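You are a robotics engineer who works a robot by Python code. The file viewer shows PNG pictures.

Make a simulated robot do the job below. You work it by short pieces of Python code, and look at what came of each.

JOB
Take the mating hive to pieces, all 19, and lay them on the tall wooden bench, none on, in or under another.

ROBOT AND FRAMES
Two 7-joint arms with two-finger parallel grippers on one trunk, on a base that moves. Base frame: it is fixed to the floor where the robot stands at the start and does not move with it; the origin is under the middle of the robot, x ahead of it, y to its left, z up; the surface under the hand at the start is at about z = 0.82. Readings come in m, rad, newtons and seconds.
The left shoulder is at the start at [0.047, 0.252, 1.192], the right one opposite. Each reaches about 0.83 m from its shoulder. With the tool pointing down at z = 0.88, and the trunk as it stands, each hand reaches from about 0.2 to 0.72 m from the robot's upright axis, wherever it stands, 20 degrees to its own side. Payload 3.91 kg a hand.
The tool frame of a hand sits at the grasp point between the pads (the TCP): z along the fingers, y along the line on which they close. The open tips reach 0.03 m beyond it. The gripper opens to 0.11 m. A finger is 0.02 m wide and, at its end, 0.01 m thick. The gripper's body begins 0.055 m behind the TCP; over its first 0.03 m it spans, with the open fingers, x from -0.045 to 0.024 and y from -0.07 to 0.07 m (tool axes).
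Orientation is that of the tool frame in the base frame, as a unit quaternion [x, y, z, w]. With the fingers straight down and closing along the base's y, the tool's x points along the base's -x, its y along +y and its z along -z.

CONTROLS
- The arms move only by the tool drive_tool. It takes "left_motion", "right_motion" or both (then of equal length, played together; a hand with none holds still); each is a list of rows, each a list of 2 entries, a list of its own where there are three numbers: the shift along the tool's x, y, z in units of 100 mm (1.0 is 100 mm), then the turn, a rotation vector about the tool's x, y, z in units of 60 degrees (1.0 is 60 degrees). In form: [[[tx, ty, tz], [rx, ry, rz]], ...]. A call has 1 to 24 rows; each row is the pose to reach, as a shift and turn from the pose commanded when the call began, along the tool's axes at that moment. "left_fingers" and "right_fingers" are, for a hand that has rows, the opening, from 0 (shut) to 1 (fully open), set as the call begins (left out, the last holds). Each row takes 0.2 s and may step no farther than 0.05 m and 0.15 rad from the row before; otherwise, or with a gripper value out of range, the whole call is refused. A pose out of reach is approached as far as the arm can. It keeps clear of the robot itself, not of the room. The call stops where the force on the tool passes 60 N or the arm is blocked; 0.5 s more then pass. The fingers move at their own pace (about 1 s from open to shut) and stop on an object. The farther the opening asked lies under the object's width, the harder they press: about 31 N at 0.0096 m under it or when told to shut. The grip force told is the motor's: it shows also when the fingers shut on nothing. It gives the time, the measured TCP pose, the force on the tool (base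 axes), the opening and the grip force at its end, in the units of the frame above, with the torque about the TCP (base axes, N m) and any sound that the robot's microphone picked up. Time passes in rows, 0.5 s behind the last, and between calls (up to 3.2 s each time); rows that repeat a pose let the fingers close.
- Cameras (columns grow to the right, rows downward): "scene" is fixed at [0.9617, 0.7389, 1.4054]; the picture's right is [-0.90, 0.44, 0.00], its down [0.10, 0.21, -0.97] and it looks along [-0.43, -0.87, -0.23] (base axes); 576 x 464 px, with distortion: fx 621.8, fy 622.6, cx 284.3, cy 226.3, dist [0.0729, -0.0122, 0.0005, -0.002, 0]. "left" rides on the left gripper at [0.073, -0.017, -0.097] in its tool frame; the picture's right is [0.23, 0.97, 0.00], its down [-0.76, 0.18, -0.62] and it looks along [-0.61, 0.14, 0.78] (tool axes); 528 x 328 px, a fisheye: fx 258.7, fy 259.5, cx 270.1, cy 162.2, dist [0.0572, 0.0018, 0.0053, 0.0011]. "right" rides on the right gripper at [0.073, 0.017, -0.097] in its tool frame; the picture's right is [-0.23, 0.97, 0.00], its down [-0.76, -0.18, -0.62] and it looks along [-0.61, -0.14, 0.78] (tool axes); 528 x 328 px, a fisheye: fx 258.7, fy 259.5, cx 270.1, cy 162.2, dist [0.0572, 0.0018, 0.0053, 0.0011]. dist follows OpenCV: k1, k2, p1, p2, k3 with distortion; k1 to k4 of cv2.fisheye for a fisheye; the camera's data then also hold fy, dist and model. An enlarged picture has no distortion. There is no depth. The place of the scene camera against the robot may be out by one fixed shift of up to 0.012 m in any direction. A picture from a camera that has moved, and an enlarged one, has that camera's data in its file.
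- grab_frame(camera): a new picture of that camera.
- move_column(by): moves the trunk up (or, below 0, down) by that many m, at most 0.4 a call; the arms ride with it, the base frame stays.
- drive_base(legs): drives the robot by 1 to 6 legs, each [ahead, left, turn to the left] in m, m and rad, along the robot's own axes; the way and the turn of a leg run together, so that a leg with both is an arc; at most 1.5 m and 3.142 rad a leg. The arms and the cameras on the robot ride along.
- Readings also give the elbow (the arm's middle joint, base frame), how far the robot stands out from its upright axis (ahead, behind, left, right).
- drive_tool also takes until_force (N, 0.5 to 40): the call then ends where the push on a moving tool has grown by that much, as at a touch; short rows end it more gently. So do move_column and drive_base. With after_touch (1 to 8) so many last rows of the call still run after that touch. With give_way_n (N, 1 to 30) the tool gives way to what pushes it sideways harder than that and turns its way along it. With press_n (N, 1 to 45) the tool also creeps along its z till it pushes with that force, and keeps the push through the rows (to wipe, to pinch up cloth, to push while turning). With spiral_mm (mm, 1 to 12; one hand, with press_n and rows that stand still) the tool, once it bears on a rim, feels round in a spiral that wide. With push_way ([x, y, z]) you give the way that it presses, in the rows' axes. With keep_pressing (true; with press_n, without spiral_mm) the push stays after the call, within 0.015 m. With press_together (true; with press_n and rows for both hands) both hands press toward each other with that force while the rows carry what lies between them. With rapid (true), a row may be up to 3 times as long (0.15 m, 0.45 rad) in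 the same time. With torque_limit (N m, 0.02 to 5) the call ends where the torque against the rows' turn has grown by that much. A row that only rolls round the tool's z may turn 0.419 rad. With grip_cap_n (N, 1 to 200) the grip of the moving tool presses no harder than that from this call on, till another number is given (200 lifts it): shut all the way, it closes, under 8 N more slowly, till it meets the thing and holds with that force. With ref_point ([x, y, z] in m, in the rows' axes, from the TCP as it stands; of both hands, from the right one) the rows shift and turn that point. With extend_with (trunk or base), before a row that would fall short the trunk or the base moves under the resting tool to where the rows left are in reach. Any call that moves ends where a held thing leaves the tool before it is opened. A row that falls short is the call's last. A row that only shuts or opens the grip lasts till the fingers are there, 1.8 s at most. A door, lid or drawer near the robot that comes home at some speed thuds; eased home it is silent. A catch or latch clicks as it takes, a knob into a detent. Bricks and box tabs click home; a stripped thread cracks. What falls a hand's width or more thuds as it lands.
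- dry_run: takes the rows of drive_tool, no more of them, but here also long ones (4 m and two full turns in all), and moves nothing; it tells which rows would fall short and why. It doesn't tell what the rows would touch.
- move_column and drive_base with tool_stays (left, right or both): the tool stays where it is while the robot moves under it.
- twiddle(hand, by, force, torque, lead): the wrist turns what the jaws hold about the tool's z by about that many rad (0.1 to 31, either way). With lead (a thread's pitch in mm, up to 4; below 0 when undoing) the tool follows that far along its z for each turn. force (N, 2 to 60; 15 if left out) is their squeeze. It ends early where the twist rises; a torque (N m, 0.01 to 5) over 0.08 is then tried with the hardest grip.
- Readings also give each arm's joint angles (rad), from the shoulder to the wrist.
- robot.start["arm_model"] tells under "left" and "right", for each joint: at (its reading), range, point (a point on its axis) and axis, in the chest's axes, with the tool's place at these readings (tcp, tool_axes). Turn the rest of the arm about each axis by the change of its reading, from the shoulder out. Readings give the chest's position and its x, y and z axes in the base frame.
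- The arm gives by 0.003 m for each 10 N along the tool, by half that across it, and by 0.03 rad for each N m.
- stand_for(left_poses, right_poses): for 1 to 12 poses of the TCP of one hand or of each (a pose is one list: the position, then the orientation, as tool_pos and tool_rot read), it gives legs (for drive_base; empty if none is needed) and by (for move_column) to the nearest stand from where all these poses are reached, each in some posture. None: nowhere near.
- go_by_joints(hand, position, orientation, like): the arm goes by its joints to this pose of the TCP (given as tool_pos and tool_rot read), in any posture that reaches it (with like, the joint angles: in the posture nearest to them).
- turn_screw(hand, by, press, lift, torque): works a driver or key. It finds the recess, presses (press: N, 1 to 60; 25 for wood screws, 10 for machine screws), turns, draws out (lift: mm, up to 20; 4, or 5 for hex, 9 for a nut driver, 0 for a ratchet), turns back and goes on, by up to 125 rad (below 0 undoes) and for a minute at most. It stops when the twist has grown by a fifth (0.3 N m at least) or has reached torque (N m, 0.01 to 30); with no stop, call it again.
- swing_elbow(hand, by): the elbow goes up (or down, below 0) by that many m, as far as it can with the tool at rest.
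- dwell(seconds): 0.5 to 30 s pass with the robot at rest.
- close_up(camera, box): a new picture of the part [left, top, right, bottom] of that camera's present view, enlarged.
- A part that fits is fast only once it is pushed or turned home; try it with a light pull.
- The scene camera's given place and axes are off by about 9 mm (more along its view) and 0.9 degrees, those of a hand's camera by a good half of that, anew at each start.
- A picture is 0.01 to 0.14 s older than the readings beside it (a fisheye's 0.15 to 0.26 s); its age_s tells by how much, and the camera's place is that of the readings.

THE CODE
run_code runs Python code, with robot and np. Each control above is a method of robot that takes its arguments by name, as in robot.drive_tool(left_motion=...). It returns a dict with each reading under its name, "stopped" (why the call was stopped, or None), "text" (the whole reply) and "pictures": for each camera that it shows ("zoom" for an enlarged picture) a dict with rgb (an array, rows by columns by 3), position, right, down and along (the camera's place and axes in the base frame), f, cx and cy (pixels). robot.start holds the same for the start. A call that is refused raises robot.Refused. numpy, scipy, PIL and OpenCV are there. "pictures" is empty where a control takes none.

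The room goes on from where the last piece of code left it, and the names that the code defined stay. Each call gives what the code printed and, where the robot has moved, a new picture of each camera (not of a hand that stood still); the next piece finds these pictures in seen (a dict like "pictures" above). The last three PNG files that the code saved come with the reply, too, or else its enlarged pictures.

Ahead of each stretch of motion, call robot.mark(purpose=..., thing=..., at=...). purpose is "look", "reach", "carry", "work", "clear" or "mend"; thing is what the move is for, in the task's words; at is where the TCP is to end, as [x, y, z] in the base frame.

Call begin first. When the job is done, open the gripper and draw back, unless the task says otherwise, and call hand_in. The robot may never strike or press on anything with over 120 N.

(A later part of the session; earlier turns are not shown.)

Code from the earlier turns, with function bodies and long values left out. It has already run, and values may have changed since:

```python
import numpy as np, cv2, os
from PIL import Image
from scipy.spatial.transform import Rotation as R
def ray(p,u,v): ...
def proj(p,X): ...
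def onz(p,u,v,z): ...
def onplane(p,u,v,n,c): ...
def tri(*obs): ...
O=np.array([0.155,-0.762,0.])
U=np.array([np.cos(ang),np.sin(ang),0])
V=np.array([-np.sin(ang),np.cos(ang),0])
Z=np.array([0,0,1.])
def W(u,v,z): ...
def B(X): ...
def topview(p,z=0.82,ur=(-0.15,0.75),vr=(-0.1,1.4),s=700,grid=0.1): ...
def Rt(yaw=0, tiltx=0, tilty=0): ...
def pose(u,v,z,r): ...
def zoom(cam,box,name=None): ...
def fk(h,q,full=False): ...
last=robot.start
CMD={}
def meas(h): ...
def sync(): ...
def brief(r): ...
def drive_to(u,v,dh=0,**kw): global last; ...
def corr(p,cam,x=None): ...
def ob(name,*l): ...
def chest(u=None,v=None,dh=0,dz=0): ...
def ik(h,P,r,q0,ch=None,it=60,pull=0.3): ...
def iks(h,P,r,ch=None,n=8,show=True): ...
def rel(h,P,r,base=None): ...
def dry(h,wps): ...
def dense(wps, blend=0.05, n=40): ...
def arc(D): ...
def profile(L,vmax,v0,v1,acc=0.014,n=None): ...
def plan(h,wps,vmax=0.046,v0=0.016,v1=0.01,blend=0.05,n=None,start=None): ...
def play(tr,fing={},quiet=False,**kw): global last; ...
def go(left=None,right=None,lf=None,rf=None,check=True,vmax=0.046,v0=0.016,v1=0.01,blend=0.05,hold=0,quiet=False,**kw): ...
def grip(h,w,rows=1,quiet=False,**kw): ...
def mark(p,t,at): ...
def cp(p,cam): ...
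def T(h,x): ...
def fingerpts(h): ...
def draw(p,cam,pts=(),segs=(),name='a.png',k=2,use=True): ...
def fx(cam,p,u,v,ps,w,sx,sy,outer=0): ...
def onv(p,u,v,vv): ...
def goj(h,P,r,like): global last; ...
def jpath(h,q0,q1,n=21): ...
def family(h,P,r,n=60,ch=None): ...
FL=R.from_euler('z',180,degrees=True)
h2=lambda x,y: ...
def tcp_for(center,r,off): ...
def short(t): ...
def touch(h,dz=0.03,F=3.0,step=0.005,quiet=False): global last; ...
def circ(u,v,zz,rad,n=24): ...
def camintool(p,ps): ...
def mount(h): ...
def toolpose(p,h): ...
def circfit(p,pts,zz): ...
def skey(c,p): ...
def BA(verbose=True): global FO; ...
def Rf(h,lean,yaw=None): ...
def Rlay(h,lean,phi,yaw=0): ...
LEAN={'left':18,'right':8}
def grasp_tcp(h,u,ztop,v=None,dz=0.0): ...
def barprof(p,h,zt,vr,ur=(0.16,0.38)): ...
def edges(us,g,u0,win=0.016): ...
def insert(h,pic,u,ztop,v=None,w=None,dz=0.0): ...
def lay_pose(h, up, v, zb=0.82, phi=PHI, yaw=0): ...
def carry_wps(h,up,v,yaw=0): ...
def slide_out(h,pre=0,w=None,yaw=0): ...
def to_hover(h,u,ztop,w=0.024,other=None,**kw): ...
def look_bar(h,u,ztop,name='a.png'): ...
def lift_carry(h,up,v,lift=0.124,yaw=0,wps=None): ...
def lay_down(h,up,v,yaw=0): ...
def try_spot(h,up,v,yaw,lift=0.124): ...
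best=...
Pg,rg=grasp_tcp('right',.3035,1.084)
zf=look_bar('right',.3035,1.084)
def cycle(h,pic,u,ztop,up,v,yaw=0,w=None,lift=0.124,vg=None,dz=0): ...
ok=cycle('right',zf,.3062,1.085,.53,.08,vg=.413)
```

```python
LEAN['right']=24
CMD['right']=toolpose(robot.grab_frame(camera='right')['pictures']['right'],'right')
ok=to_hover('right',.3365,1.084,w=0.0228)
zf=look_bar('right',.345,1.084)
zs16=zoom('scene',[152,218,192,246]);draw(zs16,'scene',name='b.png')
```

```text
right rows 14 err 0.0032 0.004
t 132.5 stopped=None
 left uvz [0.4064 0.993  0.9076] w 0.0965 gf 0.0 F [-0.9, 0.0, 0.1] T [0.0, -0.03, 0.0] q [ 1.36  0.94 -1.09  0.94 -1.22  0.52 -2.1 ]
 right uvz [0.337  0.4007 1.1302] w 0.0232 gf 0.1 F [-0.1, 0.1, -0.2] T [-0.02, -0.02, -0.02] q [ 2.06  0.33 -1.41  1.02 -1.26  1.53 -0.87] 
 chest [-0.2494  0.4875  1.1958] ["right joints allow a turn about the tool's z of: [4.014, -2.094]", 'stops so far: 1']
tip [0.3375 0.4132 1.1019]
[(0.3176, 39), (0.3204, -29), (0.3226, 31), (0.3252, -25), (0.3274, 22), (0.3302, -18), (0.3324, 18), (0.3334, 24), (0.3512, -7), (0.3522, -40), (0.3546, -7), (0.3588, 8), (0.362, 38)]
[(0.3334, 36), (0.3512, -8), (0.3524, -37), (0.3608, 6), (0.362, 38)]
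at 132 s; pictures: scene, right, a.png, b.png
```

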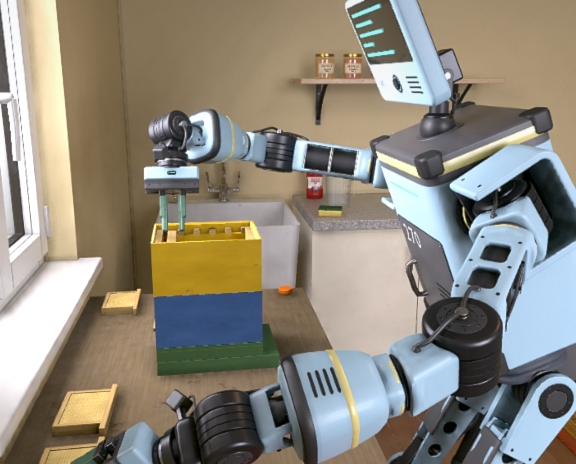

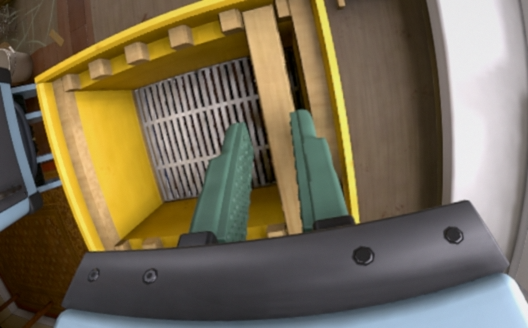

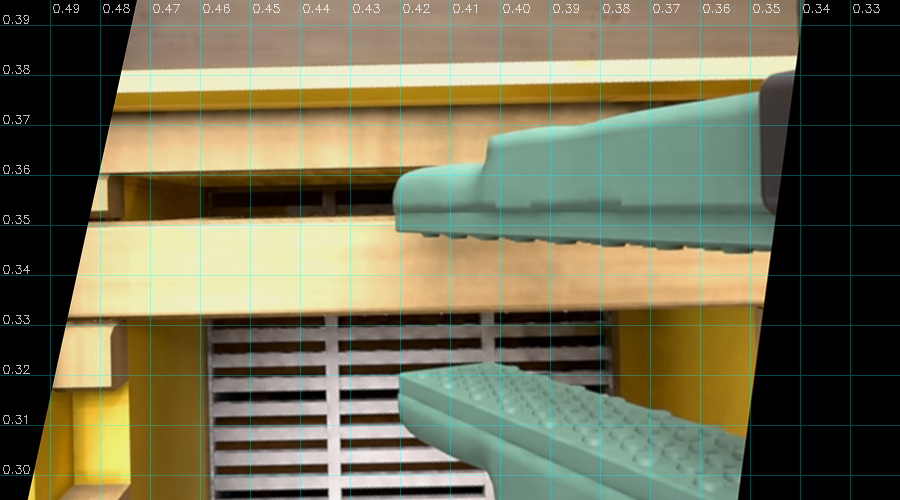

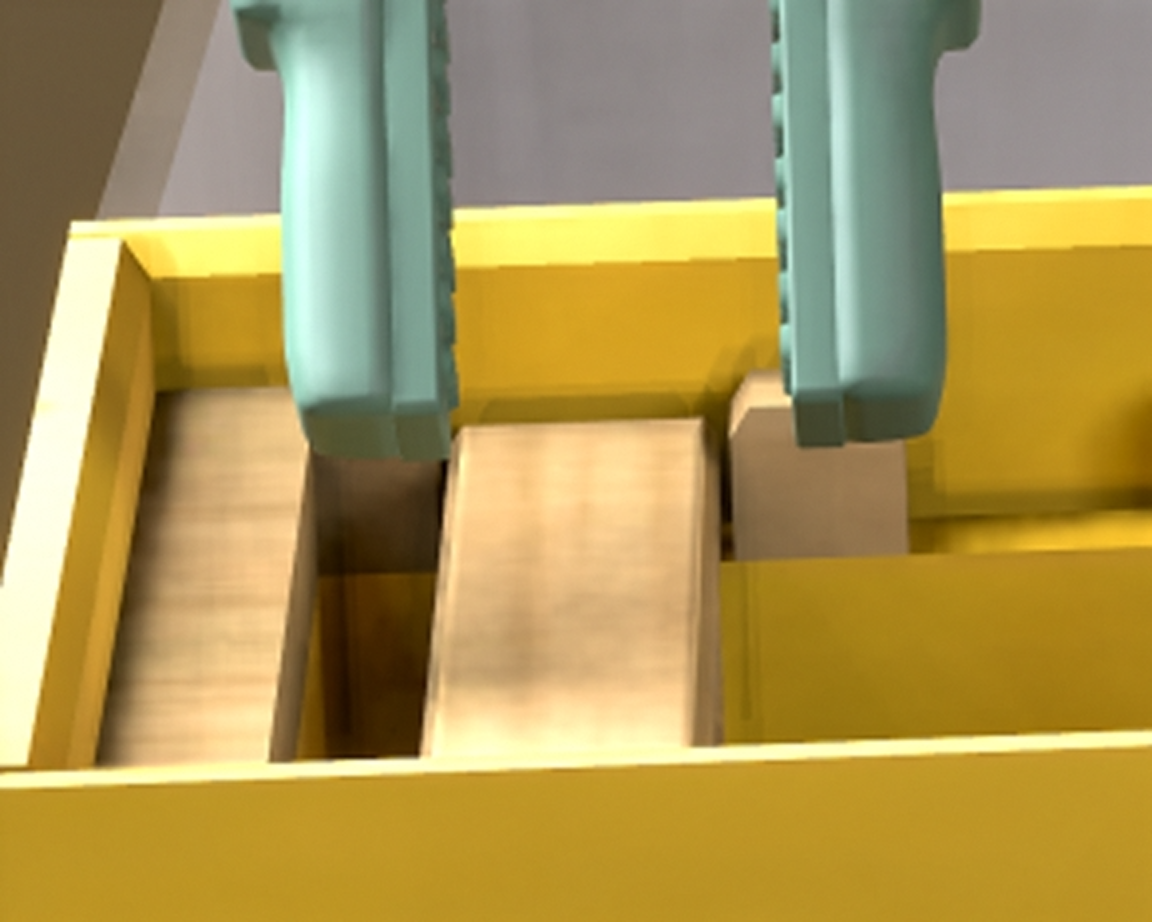

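```python
CMD['right']=toolpose(zf,'right');P,r=CMD['right']
Pg,rg=grasp_tcp('right',.3403,1.085,v=.413,dz=0.002);print(B(P),B(Pg))
P1=Pg+Z*(P[2]-0.009-Pg[2]);mark('reach','frame of the mating hive',Pg)
play({'right':[((P+P1)/2+0.001*U,rg),(P1,rg)]},until_force=4)
zs16=zoom('scene',[152,218,192,246]);draw(zs16,'scene',name='b.png')
```

```text
[0.3377 0.401  1.1293] [0.3405 0.4047 1.1007]
right rows 2 err 0.0007 0.004
t 133.3 stopped=None
 left uvz [0.4064 0.9927 0.9074] w 0.0965 gf 0.1 F [0.7, 0.4, -0.5] T [0.02, -0.02, 0.02] q [ 1.36  0.94 -1.09  0.94 -1.22  0.52 -2.1 ]
 right uvz [0.3411 0.4049 1.12  ] w 0.0232 gf 0.1 F [-0.6, -0.1, 0.8] T [0.05, 0.0, 0.0] q [ 2.05  0.31 -1.41  1.   -1.26  1.52 -0.88] 
 chest [-0.2494  0.4872  1.1958] ["right joints allow a turn about the tool's z of: [4.014, -2.094]", 'stops so far: 1']
at 133 s; pictures: scene, right, b.png
```

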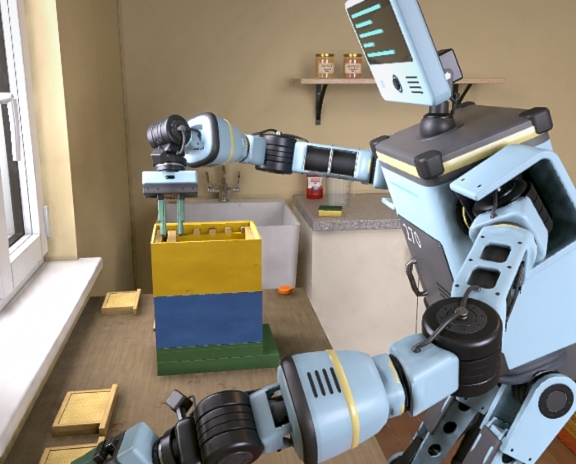

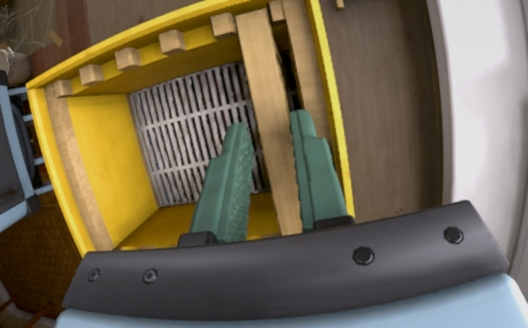

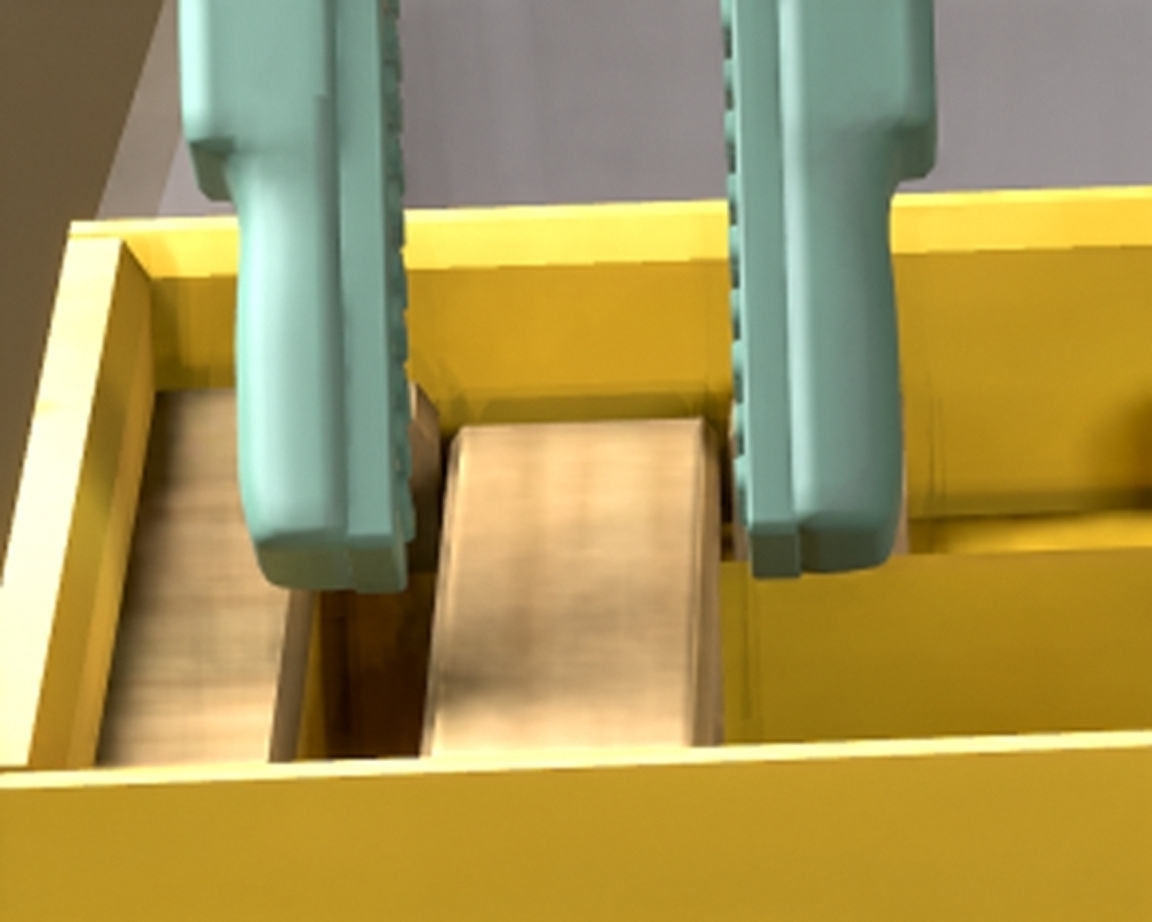

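```python
P,r=CMD['right'];P1=P-0.0013*U
rows=[(P1-a*U-d*Z,r) for a,d in ((0,.001),(0,.004),(0,.007),(.0003,.011),(.0006,.015),(.0006,.0195))]
ok=play({'right':rows},until_force=8)
zs16=zoom('scene',[152,218,192,246]);draw(zs16,'scene',name='b.png')
```

```text
right rows 6 err 0.0145 0.008
t 134.9 stopped=stopped in row 6 (right hand): the force on the tool changed by as much as was asked; the commanded pose now lies on the row's line, as far along as the tool got
 left uvz [0.4062 0.993  0.9075] w 0.0965 gf 0.0 F [0.3, -0.8, 0.4] T [-0.01, 0.0, 0.01] q [ 1.36  0.94 -1.09  0.94 -1.22  0.52 -2.1 ]
 right uvz [0.3394 0.4055 1.1153] w 0.0232 gf 0.2 F [0.4, 0.6, 1.3] T [0.01, -0.04, 0.0] q [ 2.04  0.32 -1.41  1.02 -1.27  1.51 -0.87] 
 chest [-0.2497  0.4875  1.1958] ["right joints allow a turn about the tool's z of: [4.014, -2.094]", 'stops so far: 1', "stopped in row 6 (right hand): the force on the tool changed by as much as was asked; the commanded pose now lies on the row's line, as far along as the tool got"]
at 135 s; pictures: scene, right, b.png
```

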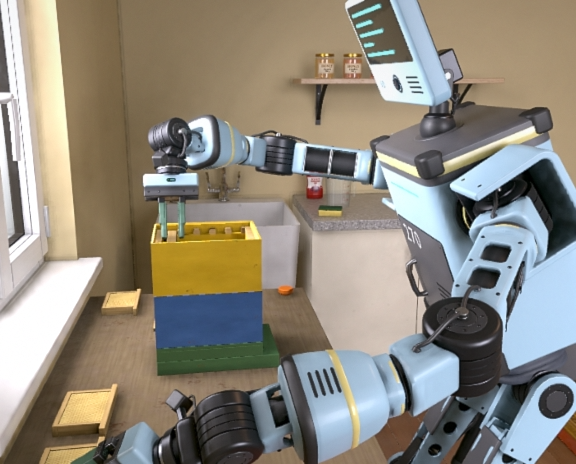

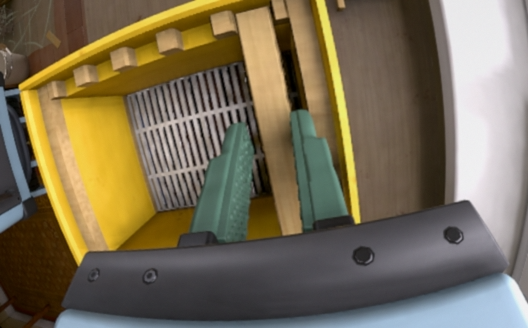

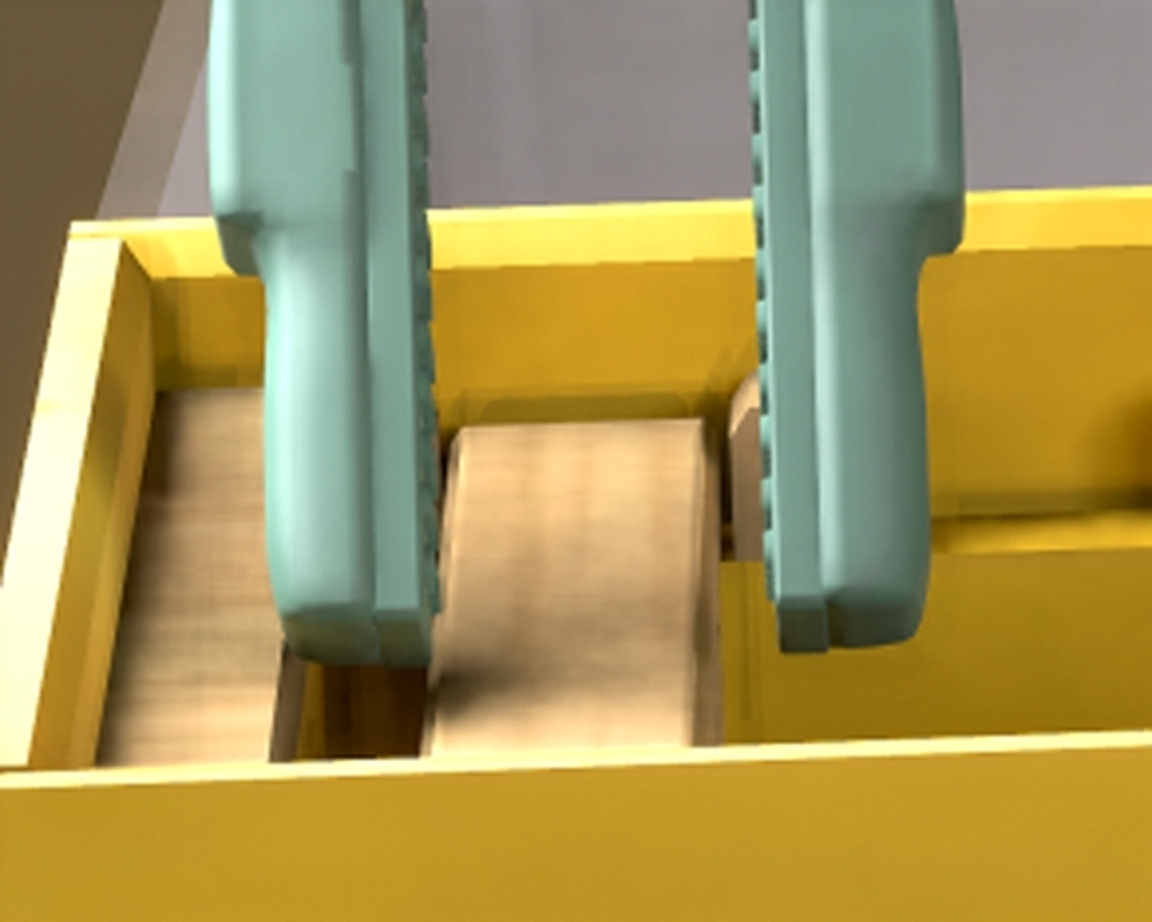

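```python
P,r=CMD['right']
rows=[(P+a*U-d*Z,r) for a,d in ((.0012,-.0005),(.0013,.0015),(.001,.004),(.0003,.007),(-.0003,.011),(-.0005,.0145))]
ok=play({'right':rows},until_force=9)
zs16=zoom('scene',[152,218,192,246]);draw(zs16,'scene',name='b.png')
```

```text
right rows 6 err 0.0021 0.003
t 136.6 stopped=None
 left uvz [0.4064 0.9929 0.9074] w 0.0965 gf 0.0 F [1.0, -0.3, 0.3] T [0.01, 0.03, 0.0] q [ 1.36  0.94 -1.09  0.94 -1.22  0.52 -2.1 ]
 right uvz [0.3386 0.4035 1.1014] w 0.0232 gf 0.3 F [0.2, -0.3, -0.3] T [0.03, 0.0, 0.01] q [ 2.01  0.34 -1.42  1.04 -1.28  1.48 -0.87] 
 chest [-0.2493  0.4873  1.1958] ["right joints allow a turn about the tool's z of: [4.014, -2.094]", 'stops so far: 1']
at 137 s; pictures: scene, right, b.png
```

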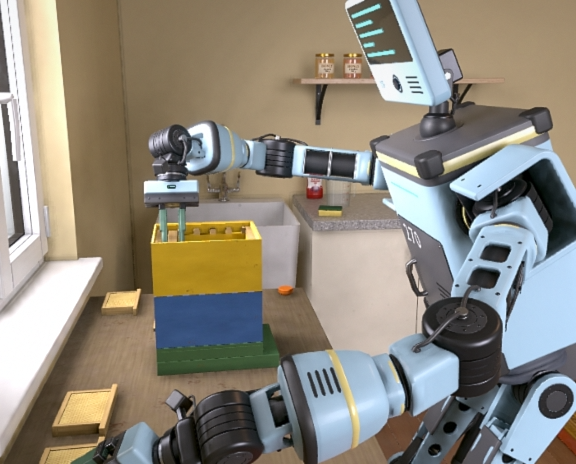

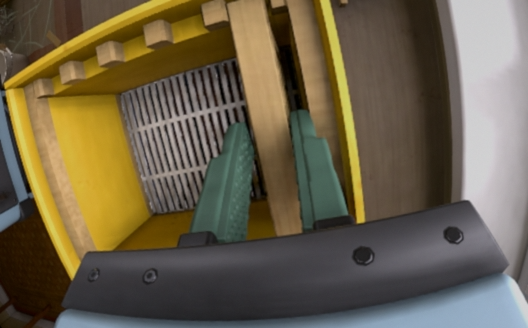

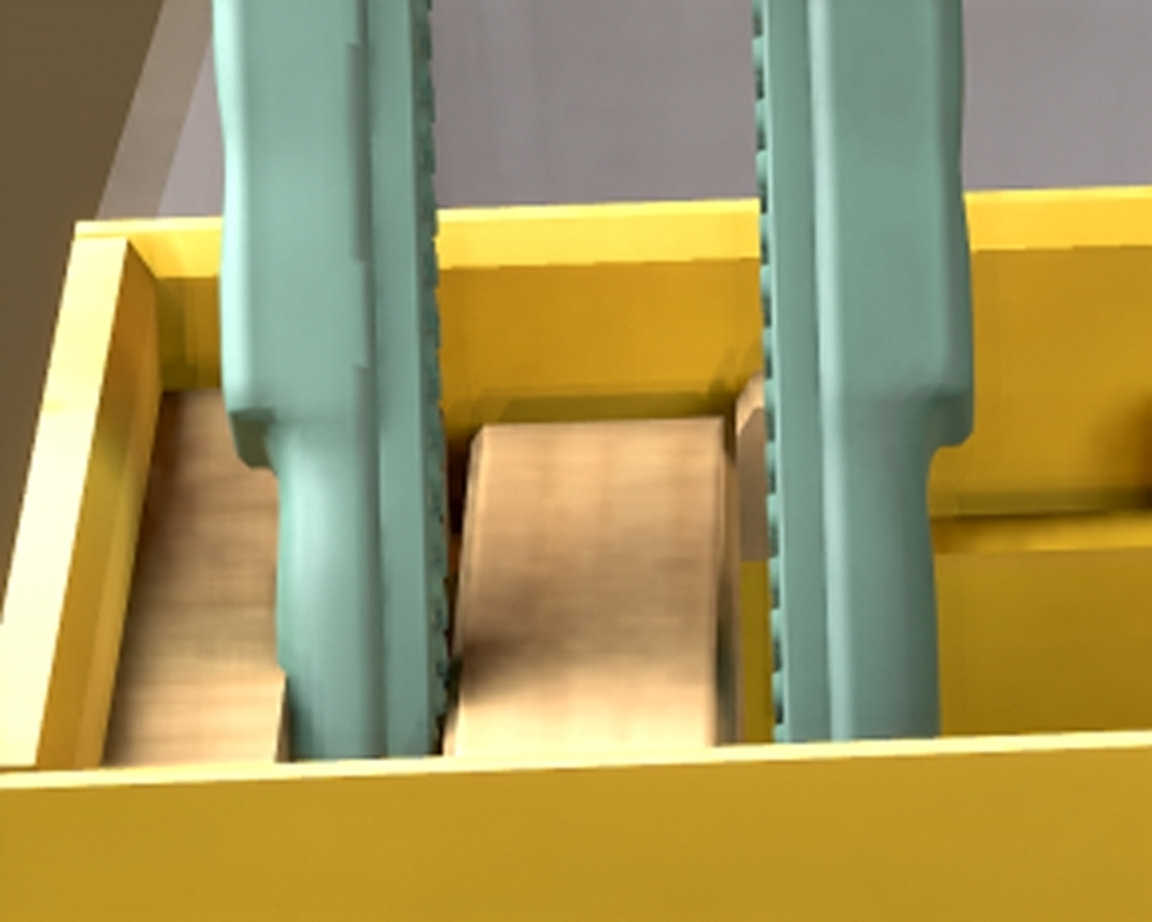

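```python
P,r=CMD['right'];play({'right':[(P+0.001*U,r)]*2},{'right':0},quiet=True);print(last['right_width'],last['right_ft_force'])
CMD['right']=toolpose(robot.grab_frame(camera='right')['pictures']['right'],'right')
wps=[(W(.385,.19,1.215),Rlay('right',24,16),0.05),lay_pose('right',.50,.245,0.925,48)+(0.05,),lay_pose('right',.53,.262,0.831)]
ok=lift_carry('right',.53,.262,lift=0.12,wps=wps) and lay_down('right',.53,.262)
print(ok);brief(last)
zs17=zoom('scene',[80,200,290,390],'a.png')
```

```text
0.0188 [0.2, -1.8, 0.1]
touch offset [-0.0013 -0.002   0.0058] w 0.0188
True
t 145.4 stopped=None
 left uvz [0.4062 0.9929 0.9074] w 0.0965 gf 0.0 F [-0.1, 0.0, -0.3] T [0.02, -0.01, -0.01] q [ 1.36  0.95 -1.09  0.94 -1.23  0.52 -2.09]
 right uvz [0.4165 0.2531 0.9157] w 0.0962 gf 0.0 F [0.7, -0.1, -0.4] T [0.02, -0.01, 0.0] q [ 1.52  0.74 -1.39  1.34 -2.03  0.42 -1.06] 
 chest [-0.2493  0.4873  1.1952] ["right joints allow a turn about the tool's z of: [5.236, -3.316]", 'stops so far: 1']
at 145 s; pictures: scene, right, a.png
```

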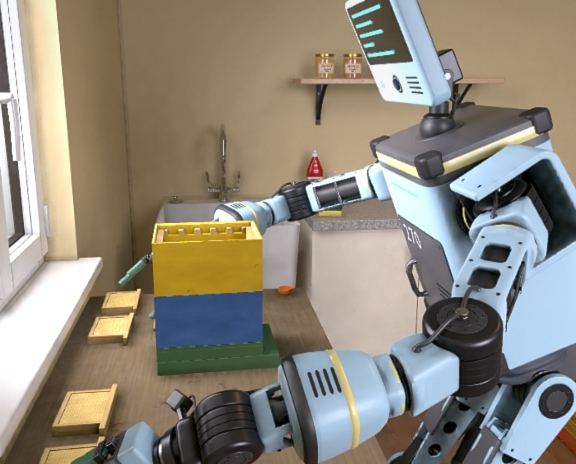

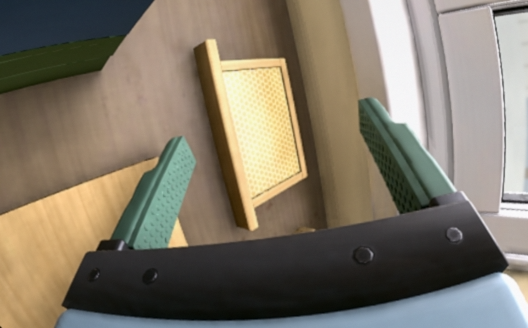

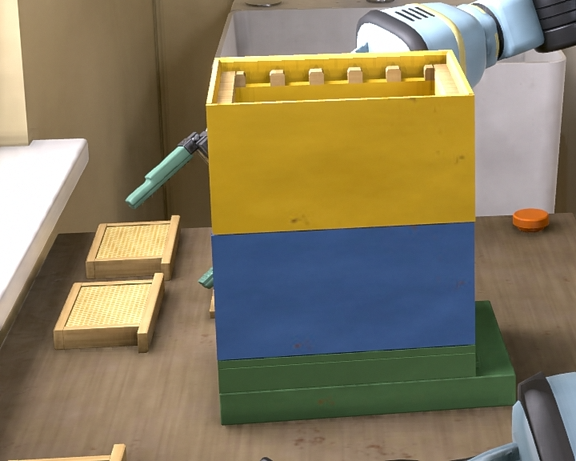

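```python
CMD['right']=toolpose(robot.grab_frame(camera='right')['pictures']['right'],'right')
rB=Rf('right',8);mark('reach','yellow box of the mating hive',W(.3675,.409,1.07))
ok=go(right=[(W(.385,.225,1.11),Rlay('right',14,14),0.06),(W(.367,.385,1.17),rB,0.03),(W(.366,.406,1.14),rB)],rf=0.048)
zb1=zoom('right',[120,0,420,260]);tp=toolpose(zb1,'right');print(B(tp[0]+tp[1].apply([0,0,.03])))
Image.fromarray(topview(cp(zb1,'right'),z=1.098,ur=(.30,.42),vr=(0.30,0.52),s=4000,grid=0.01)).save('a.png')
zs16=zoom('scene',[130,195,210,255],'b.png')
```

```text
right rows 12 err 0.0010 0.003
t 148.2 stopped=None
 left uvz [0.4064 0.9929 0.9074] w 0.0965 gf 0.0 F [-0.5, -0.5, 0.9] T [-0.04, -0.02, 0.0] q [ 1.36  0.95 -1.09  0.94 -1.23  0.52 -2.09]
 right uvz [0.3652 0.4065 1.1404] w 0.0482 gf 0.0 F [0.3, -0.6, 1.3] T [-0.02, 0.0, 0.03] q [ 2.13  0.04 -1.41  0.58 -1.48  1.74 -1.02] 
 chest [-0.2492  0.4875  1.1952] ["right joints allow a turn about the tool's z of: [4.014, -1.92]", 'stops so far: 1']
[0.3641 0.4107 1.1102]
at 148 s; pictures: scene, right, a.png, b.png
```

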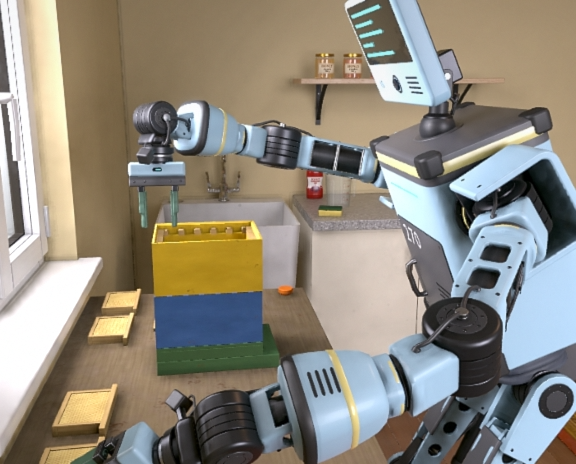

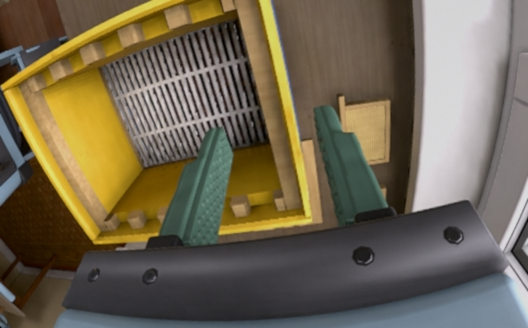

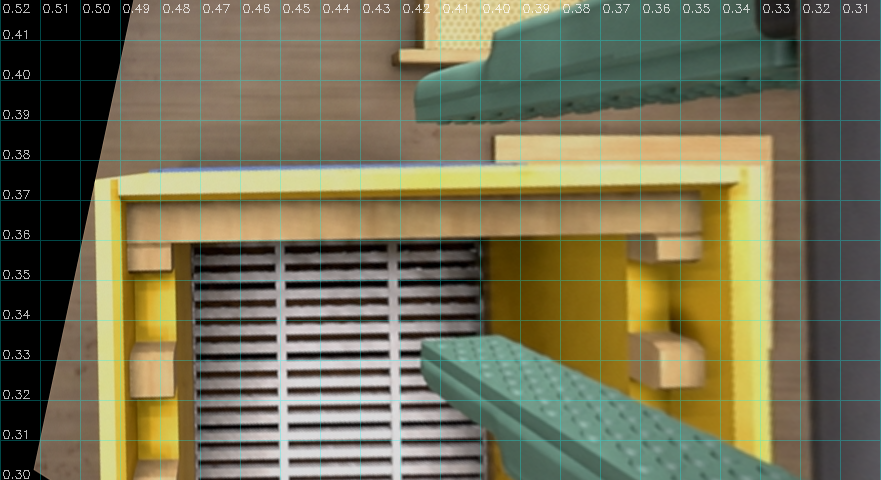

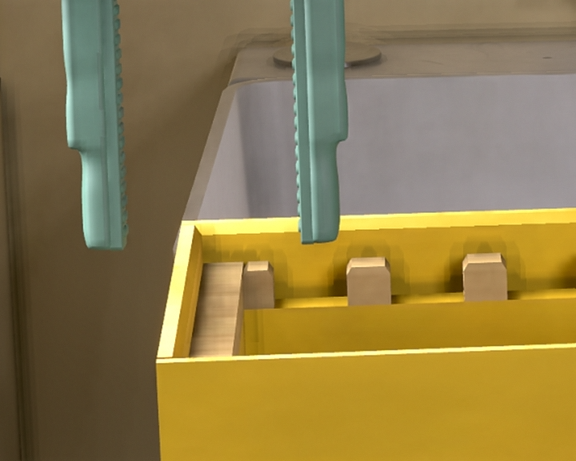

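```python
CMD['right']=tp
ok=go(right=[(W(.3672,.411,1.11),rB,0.01),(W(.3672,.411,1.069),rB)],vmax=0.025,v0=0.012,v1=0.008,quiet=True)
if ok:
    grip('right',0)
    mark('carry','yellow box of the mating hive',W(.215,.195,.902))
    P,r=CMD['right'];go(right=[(P+0.03*Z,r)],vmax=0.015,v0=0.005,v1=0.01,hold=1)
zs16=zoom('scene',[120,190,290,330],'a.png')
```

```text
right rows 1 err 0.0020 0.001
t 150.3 stopped=None
 left uvz [0.4065 0.9929 0.9074] w 0.0965 gf 0.0 F [-0.5, -0.6, 0.2] T [0.01, -0.02, 0.01] q [ 1.36  0.95 -1.09  0.94 -1.23  0.52 -2.09]
 right uvz [0.3689 0.411  1.0701] w 0.0178 gf 30.1 F [0.8, 0.1, 1.4] T [0.11, 0.13, 0.0] q [ 2.01  0.08 -1.44  0.67 -1.52  1.64 -0.99] 
 chest [-0.2491  0.4874  1.1952] ["right joints allow a turn about the tool's z of: [4.014, -1.92]", 'stops so far: 1']
right rows 5 err 0.0038 0.008
t 152.3 stopped=None
 left uvz [0.4063 0.9931 0.9078] w 0.0965 gf 0.1 F [1.0, -0.2, 0.4] T [0.02, 0.03, 0.01] q [ 1.36  0.95 -1.09  0.94 -1.23  0.52 -2.09]
 right uvz [0.3706 0.4094 1.099 ] w 0.0178 gf 31.1 F [0.7, -0.2, -6.1] T [-0.18, -0.55, 0.04] q [ 2.06  0.04 -1.43  0.59 -1.5   1.69 -1.03] 
 chest [-0.2488  0.487   1.1952] ["right joints allow a turn about the tool's z of: [4.014, -1.92]", 'stops so far: 1']
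at 152 s; pictures: scene, right, a.png
```

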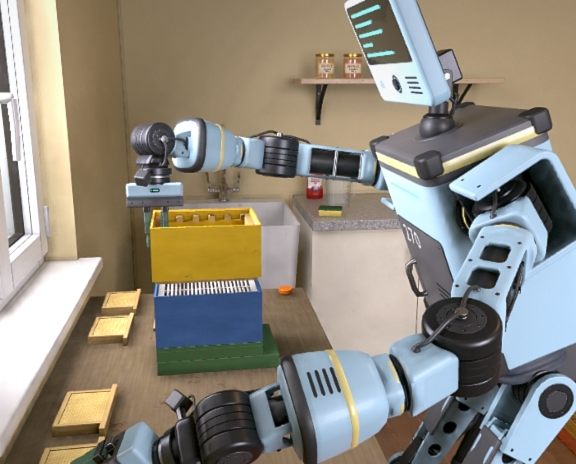

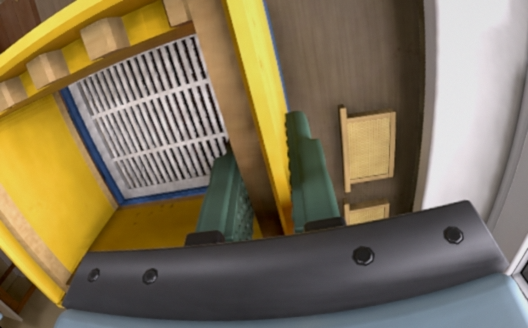

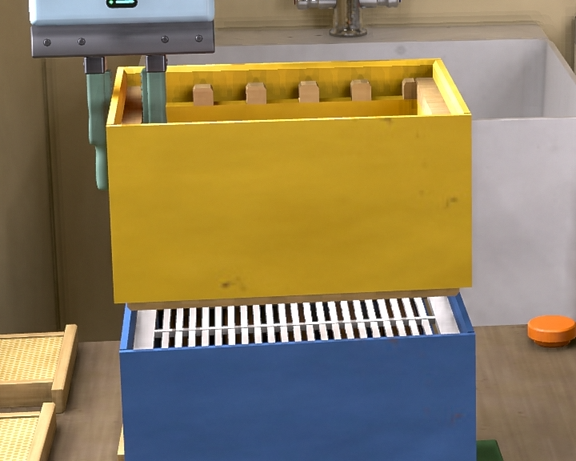

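```python
rB2=Rf('right',8,0.3)
ok=go(right=[(W(.34,.33,1.11),rB,0.04),(W(.25,.19,1.10),rB2,0.05),(W(.216,.188,.99),rB2,0.03),(W(.216,.188,.918),rB2)],vmax=0.04,v0=0.008,v1=0.007,quiet=True)
if ok: touch('right',0.024,5,step=0.004)
zs16=zoom('scene',[130,230,330,390],'a.png')
```

```text
t 157.6 stopped=stopped in row 5 (right hand): the force on the tool changed by as much as was asked; the commanded pose now lies on the row's line, as far along as the tool got
 left uvz [0.4061 0.9932 0.9076] w 0.0965 gf 0.1 F [-0.5, 0.2, 0.1] T [0.0, -0.02, 0.0] q [ 1.36  0.95 -1.09  0.94 -1.23  0.52 -2.09]
 right uvz [0.2205 0.186  0.9074] w 0.0178 gf 30.8 F [0.5, 0.4, -6.4] T [-0.19, -0.55, -0.05] q [ 1.7   0.97 -1.52  1.7  -1.62  1.36 -0.86] 
 chest [-0.2481  0.4875  1.1942] ["right joints allow a turn about the tool's z of: [3.84, -2.094]", 'stops so far: 1', "stopped in row 5 (right hand): the force on the tool changed by as much as was asked; the commanded pose now lies on the row's line, as far along as the tool got"]
at 158 s; pictures: scene, right, a.png
```

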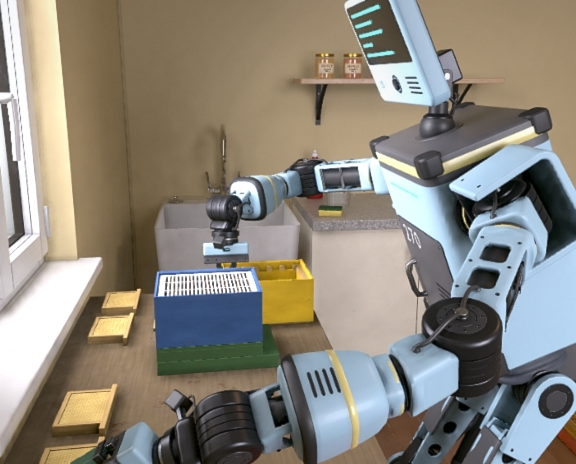

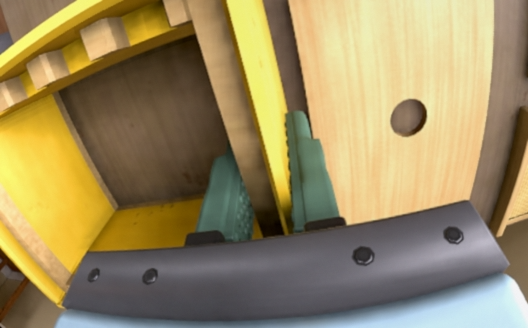

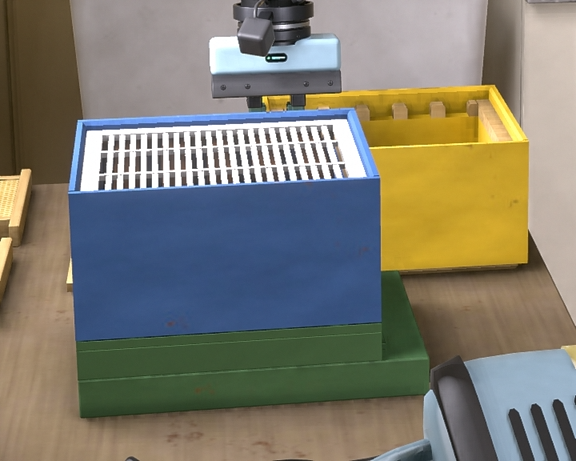

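```python
g=cp(seen['right'],'right');print('cover near edge',B(onz(g,300,90,.828)),B(onz(g,312,140,.828)))
P,r=CMD['right'];mark('clear','yellow box of the mating hive',P+0.08*Z)
play({'right':[(P-0.003*Z,r)]},quiet=True);print(last['right_ft_force'],last['right_ft_torque'])
P,r=CMD['right']
play({'right':[(P,r),(P,r),(P+0.008*Z,r),(P+0.03*Z,r),(P+0.065*Z,r)]},{'right':0.036},quiet=True)
zy=robot.grab_frame(camera='right')['pictures']['right'];Image.fromarray(zy['rgb']).save('a.png')
ze1=zoom('scene',[145,255,275,310],'b.png');ze2=zoom('scene',[150,260,215,305],'c.png');ze3=zoom('scene',[205,255,270,305],'d.png')
```

```text
cover near edge [0.2396 0.1966 0.828 ] [0.2421 0.1565 0.828 ]
[0.2, -0.4, -1.0] [0.11, -0.66, -0.01]
at 161 s; pictures: scene, right, b.png, c.png, d.png
```

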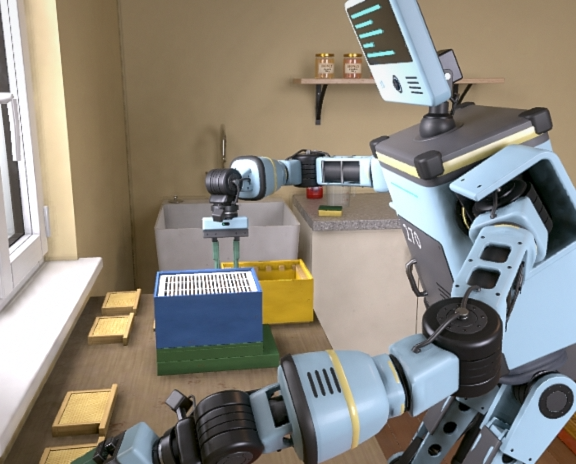

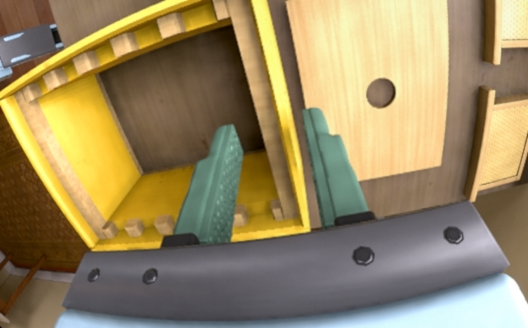

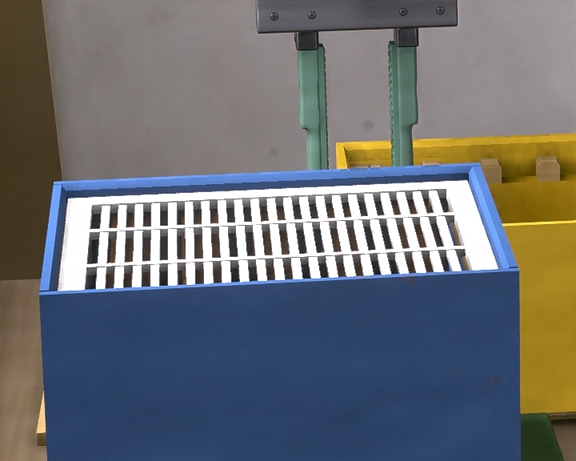

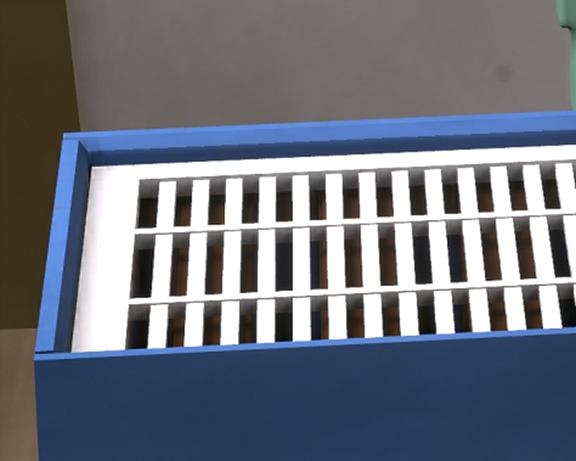

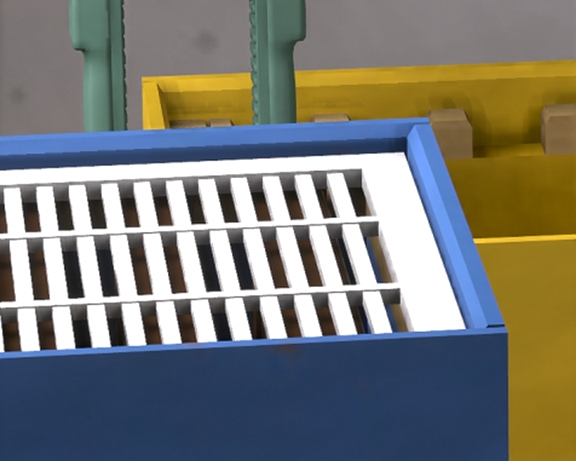

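```python
c=cp(ze1,'scene')
def onu(p,u,v,uu): return B(onplane(p,u,v,U,O@U+uu))
c2=cp(ze2,'scene');print('grid back right corner',onv(c2,92,167,.333),'rim',onv(c2,63,133,.327))
zg=0.982
for nm,(a,b) in dict(slotend=(140,179),rib1=(135,231),rib2=(130,301)).items():print(nm,B(onz(c2,a,b,zg)))
c3=cp(ze3,'scene');print(B(onz(c3,360,169,zg)),B(onz(c3,405,153,zg)))
CMD['left']=toolpose(robot.grab_frame(camera='left')['pictures']['left'],'left')
def corner_tcp(X,r): return np.array(X)-r.apply([-0.01,0,0.03])
rE=Rt(1.3,0,-45)*FL;rE2=Rt(-90,0,-45)*FL
Ph=corner_tcp(W(.27,.41,1.005),rE)
w=[(W(.35,.78,1.04),R.from_rotvec((rE*CMD['left'][1].inv()).as_rotvec()*0.45)*CMD['left'][1]),(Ph+0.04*Z+0.06*V,rE),(Ph,rE)]
w2=[(corner_tcp(W(.27,.41,.98),rE),rE),(Ph+0.02*Z,rE),(corner_tcp(W(.2,.63,1.02),rE),Rt(-30,0,-45)*FL),(corner_tcp(W(.1,.63,.9),rE2),rE2),(corner_tcp(W(.1,.63,.82),rE2),rE2)]
print(short(dry('left',w+w2)))
```

```text
grid back right corner [0.3738 0.333  0.9822] rim [0.381  0.327  0.9896]
slotend [0.3614 0.3439 0.982 ]
rib1 [0.3606 0.3855 0.982 ]
rib2 [0.3592 0.4378 0.982 ]
[0.1845 0.3424 0.982 ] [0.1721 0.3303 0.982 ]
OK
at 161 s; pictures: scene
```

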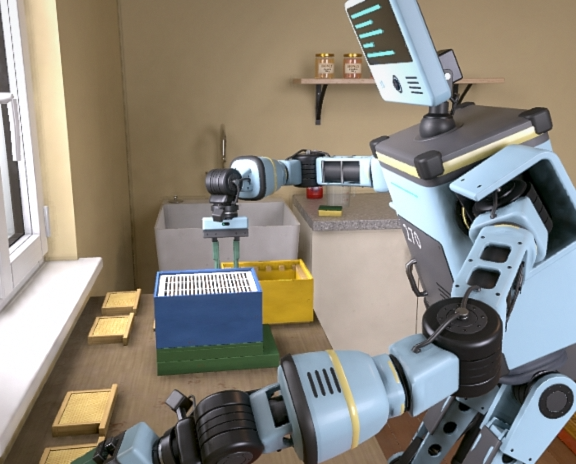

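```python
mark('reach','queen excluder of the mating hive',corner_tcp(W(.27,.41,.98),rE))
ok=go(left=[w[0]+(0.07,),w[1]+(0.04,),w[2]],lf=0.074)
zx=zoom('left',[170,40,370,240]);tp=toolpose(zx,'left');print('corner',B(tp[0]+tp[1].apply([-.01,0,.03])))
Image.fromarray(topview(cp(zx,'left'),z=.9815,ur=(.22,.32),vr=(0.33,0.49),s=6500,grid=0.01)).save('a.png')
ze4=zoom('scene',[180,260,235,305]);draw(ze4,'scene',name='b.png')
```

```text
left rows 17 err 0.0035 0.007
t 164.8 stopped=None
 left uvz [0.2561 0.4129 1.032 ] w 0.0743 gf 0.1 F [-0.4, -0.8, 0.2] T [-0.04, 0.03, 0.0] q [ 1.8   0.02 -1.48  1.62 -2.49  1.67  1.54]
 right uvz [0.219  0.1859 0.9725] w 0.0359 gf 0.2 F [0.4, -0.5, -0.4] T [0.02, 0.0, 0.01] q [ 1.79  0.99 -1.45  1.74 -1.55  1.48 -0.84] 
 chest [-0.2499  0.4867  1.1954] ["left joints allow a turn about the tool's z of: [4.712, -1.745]", 'stops so far: 1']
corner [0.2699 0.4103 1.0049]
at 165 s; pictures: scene, left, a.png, b.png
```

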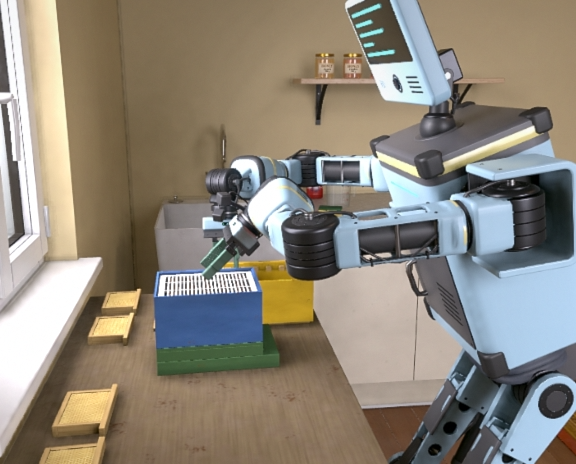

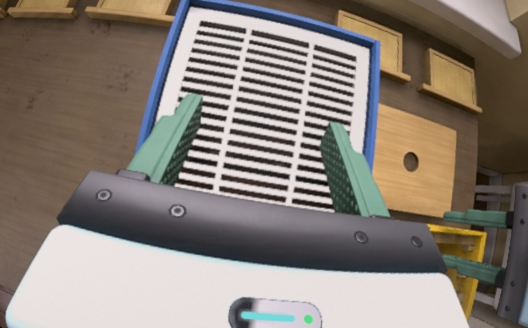

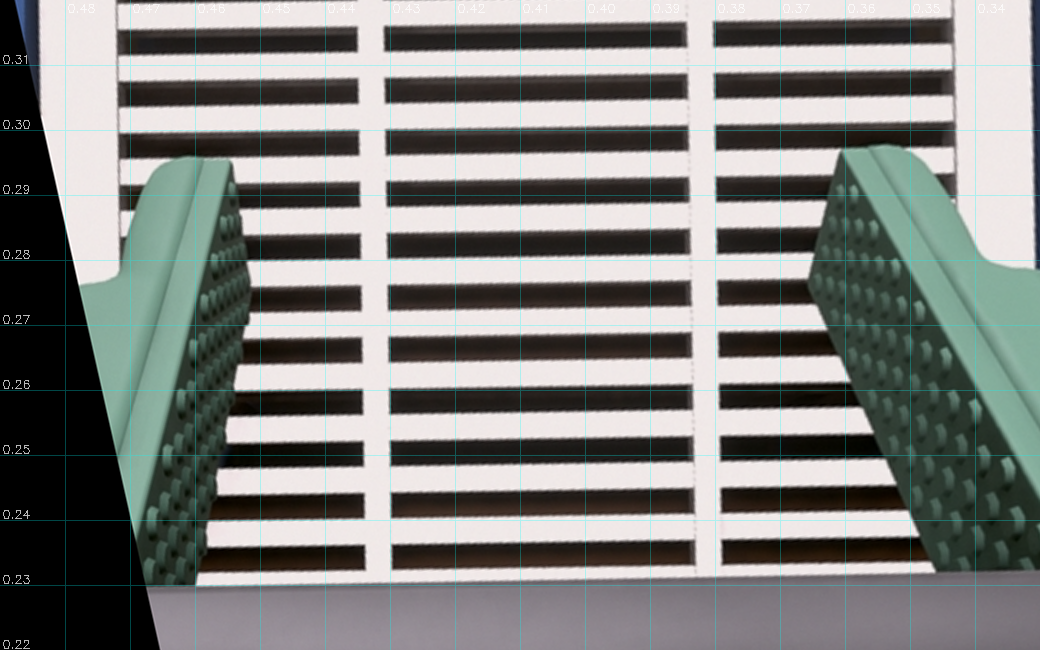

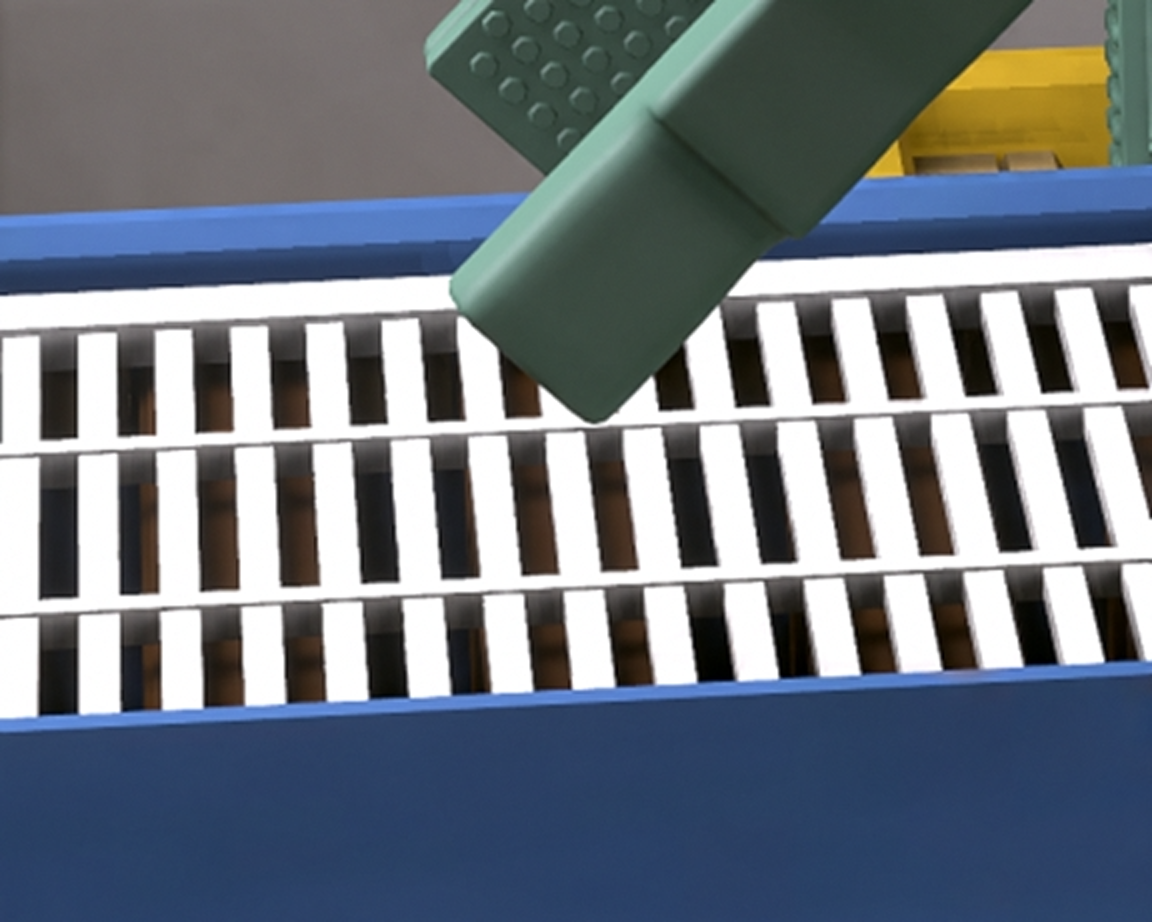

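```python
CMD['left']=tp
Pe=corner_tcp(W(.2669,.4073,.9795),rE)
rows=[(Pe+Z*d,rE) for d in (.02,.014,.009,.005,.002,-.001,-.004)]
play({'left':rows},until_force=4)
ze4=zoom('scene',[180,260,235,305]);draw(ze4,'scene',name='b.png')
zx2=zoom('left',[170,60,370,260],'a.png');tp=toolpose(zx2,'left');print('corner',B(tp[0]+tp[1].apply([-.01,0,.03])))
```

```text
left rows 7 err 0.0072 0.005
t 166.7 stopped=stopped in row 7 (left hand): the force on the tool changed by as much as was asked; the commanded pose now lies on the row's line, as far along as the tool got
 left uvz [0.2513 0.4081 1.0107] w 0.0743 gf 0.0 F [-0.4, -0.5, 0.8] T [0.04, 0.01, -0.03] q [ 1.81  0.02 -1.57  1.62 -2.48  1.62  1.61]
 right uvz [0.219  0.1859 0.9725] w 0.0359 gf 0.0 F [-0.1, 0.3, 0.6] T [0.02, 0.0, 0.0] q [ 1.79  0.99 -1.45  1.74 -1.54  1.49 -0.84] 
 chest [-0.2497  0.4866  1.195 ] ["left joints allow a turn about the tool's z of: [3.84, -1.571]", 'stops so far: 1', "stopped in row 7 (left hand): the force on the tool changed by as much as was asked; the commanded pose now lies on the row's line, as far along as the tool got"]
corner [0.2668 0.408  0.9824]
at 167 s; pictures: scene, left, b.png, a.png
```

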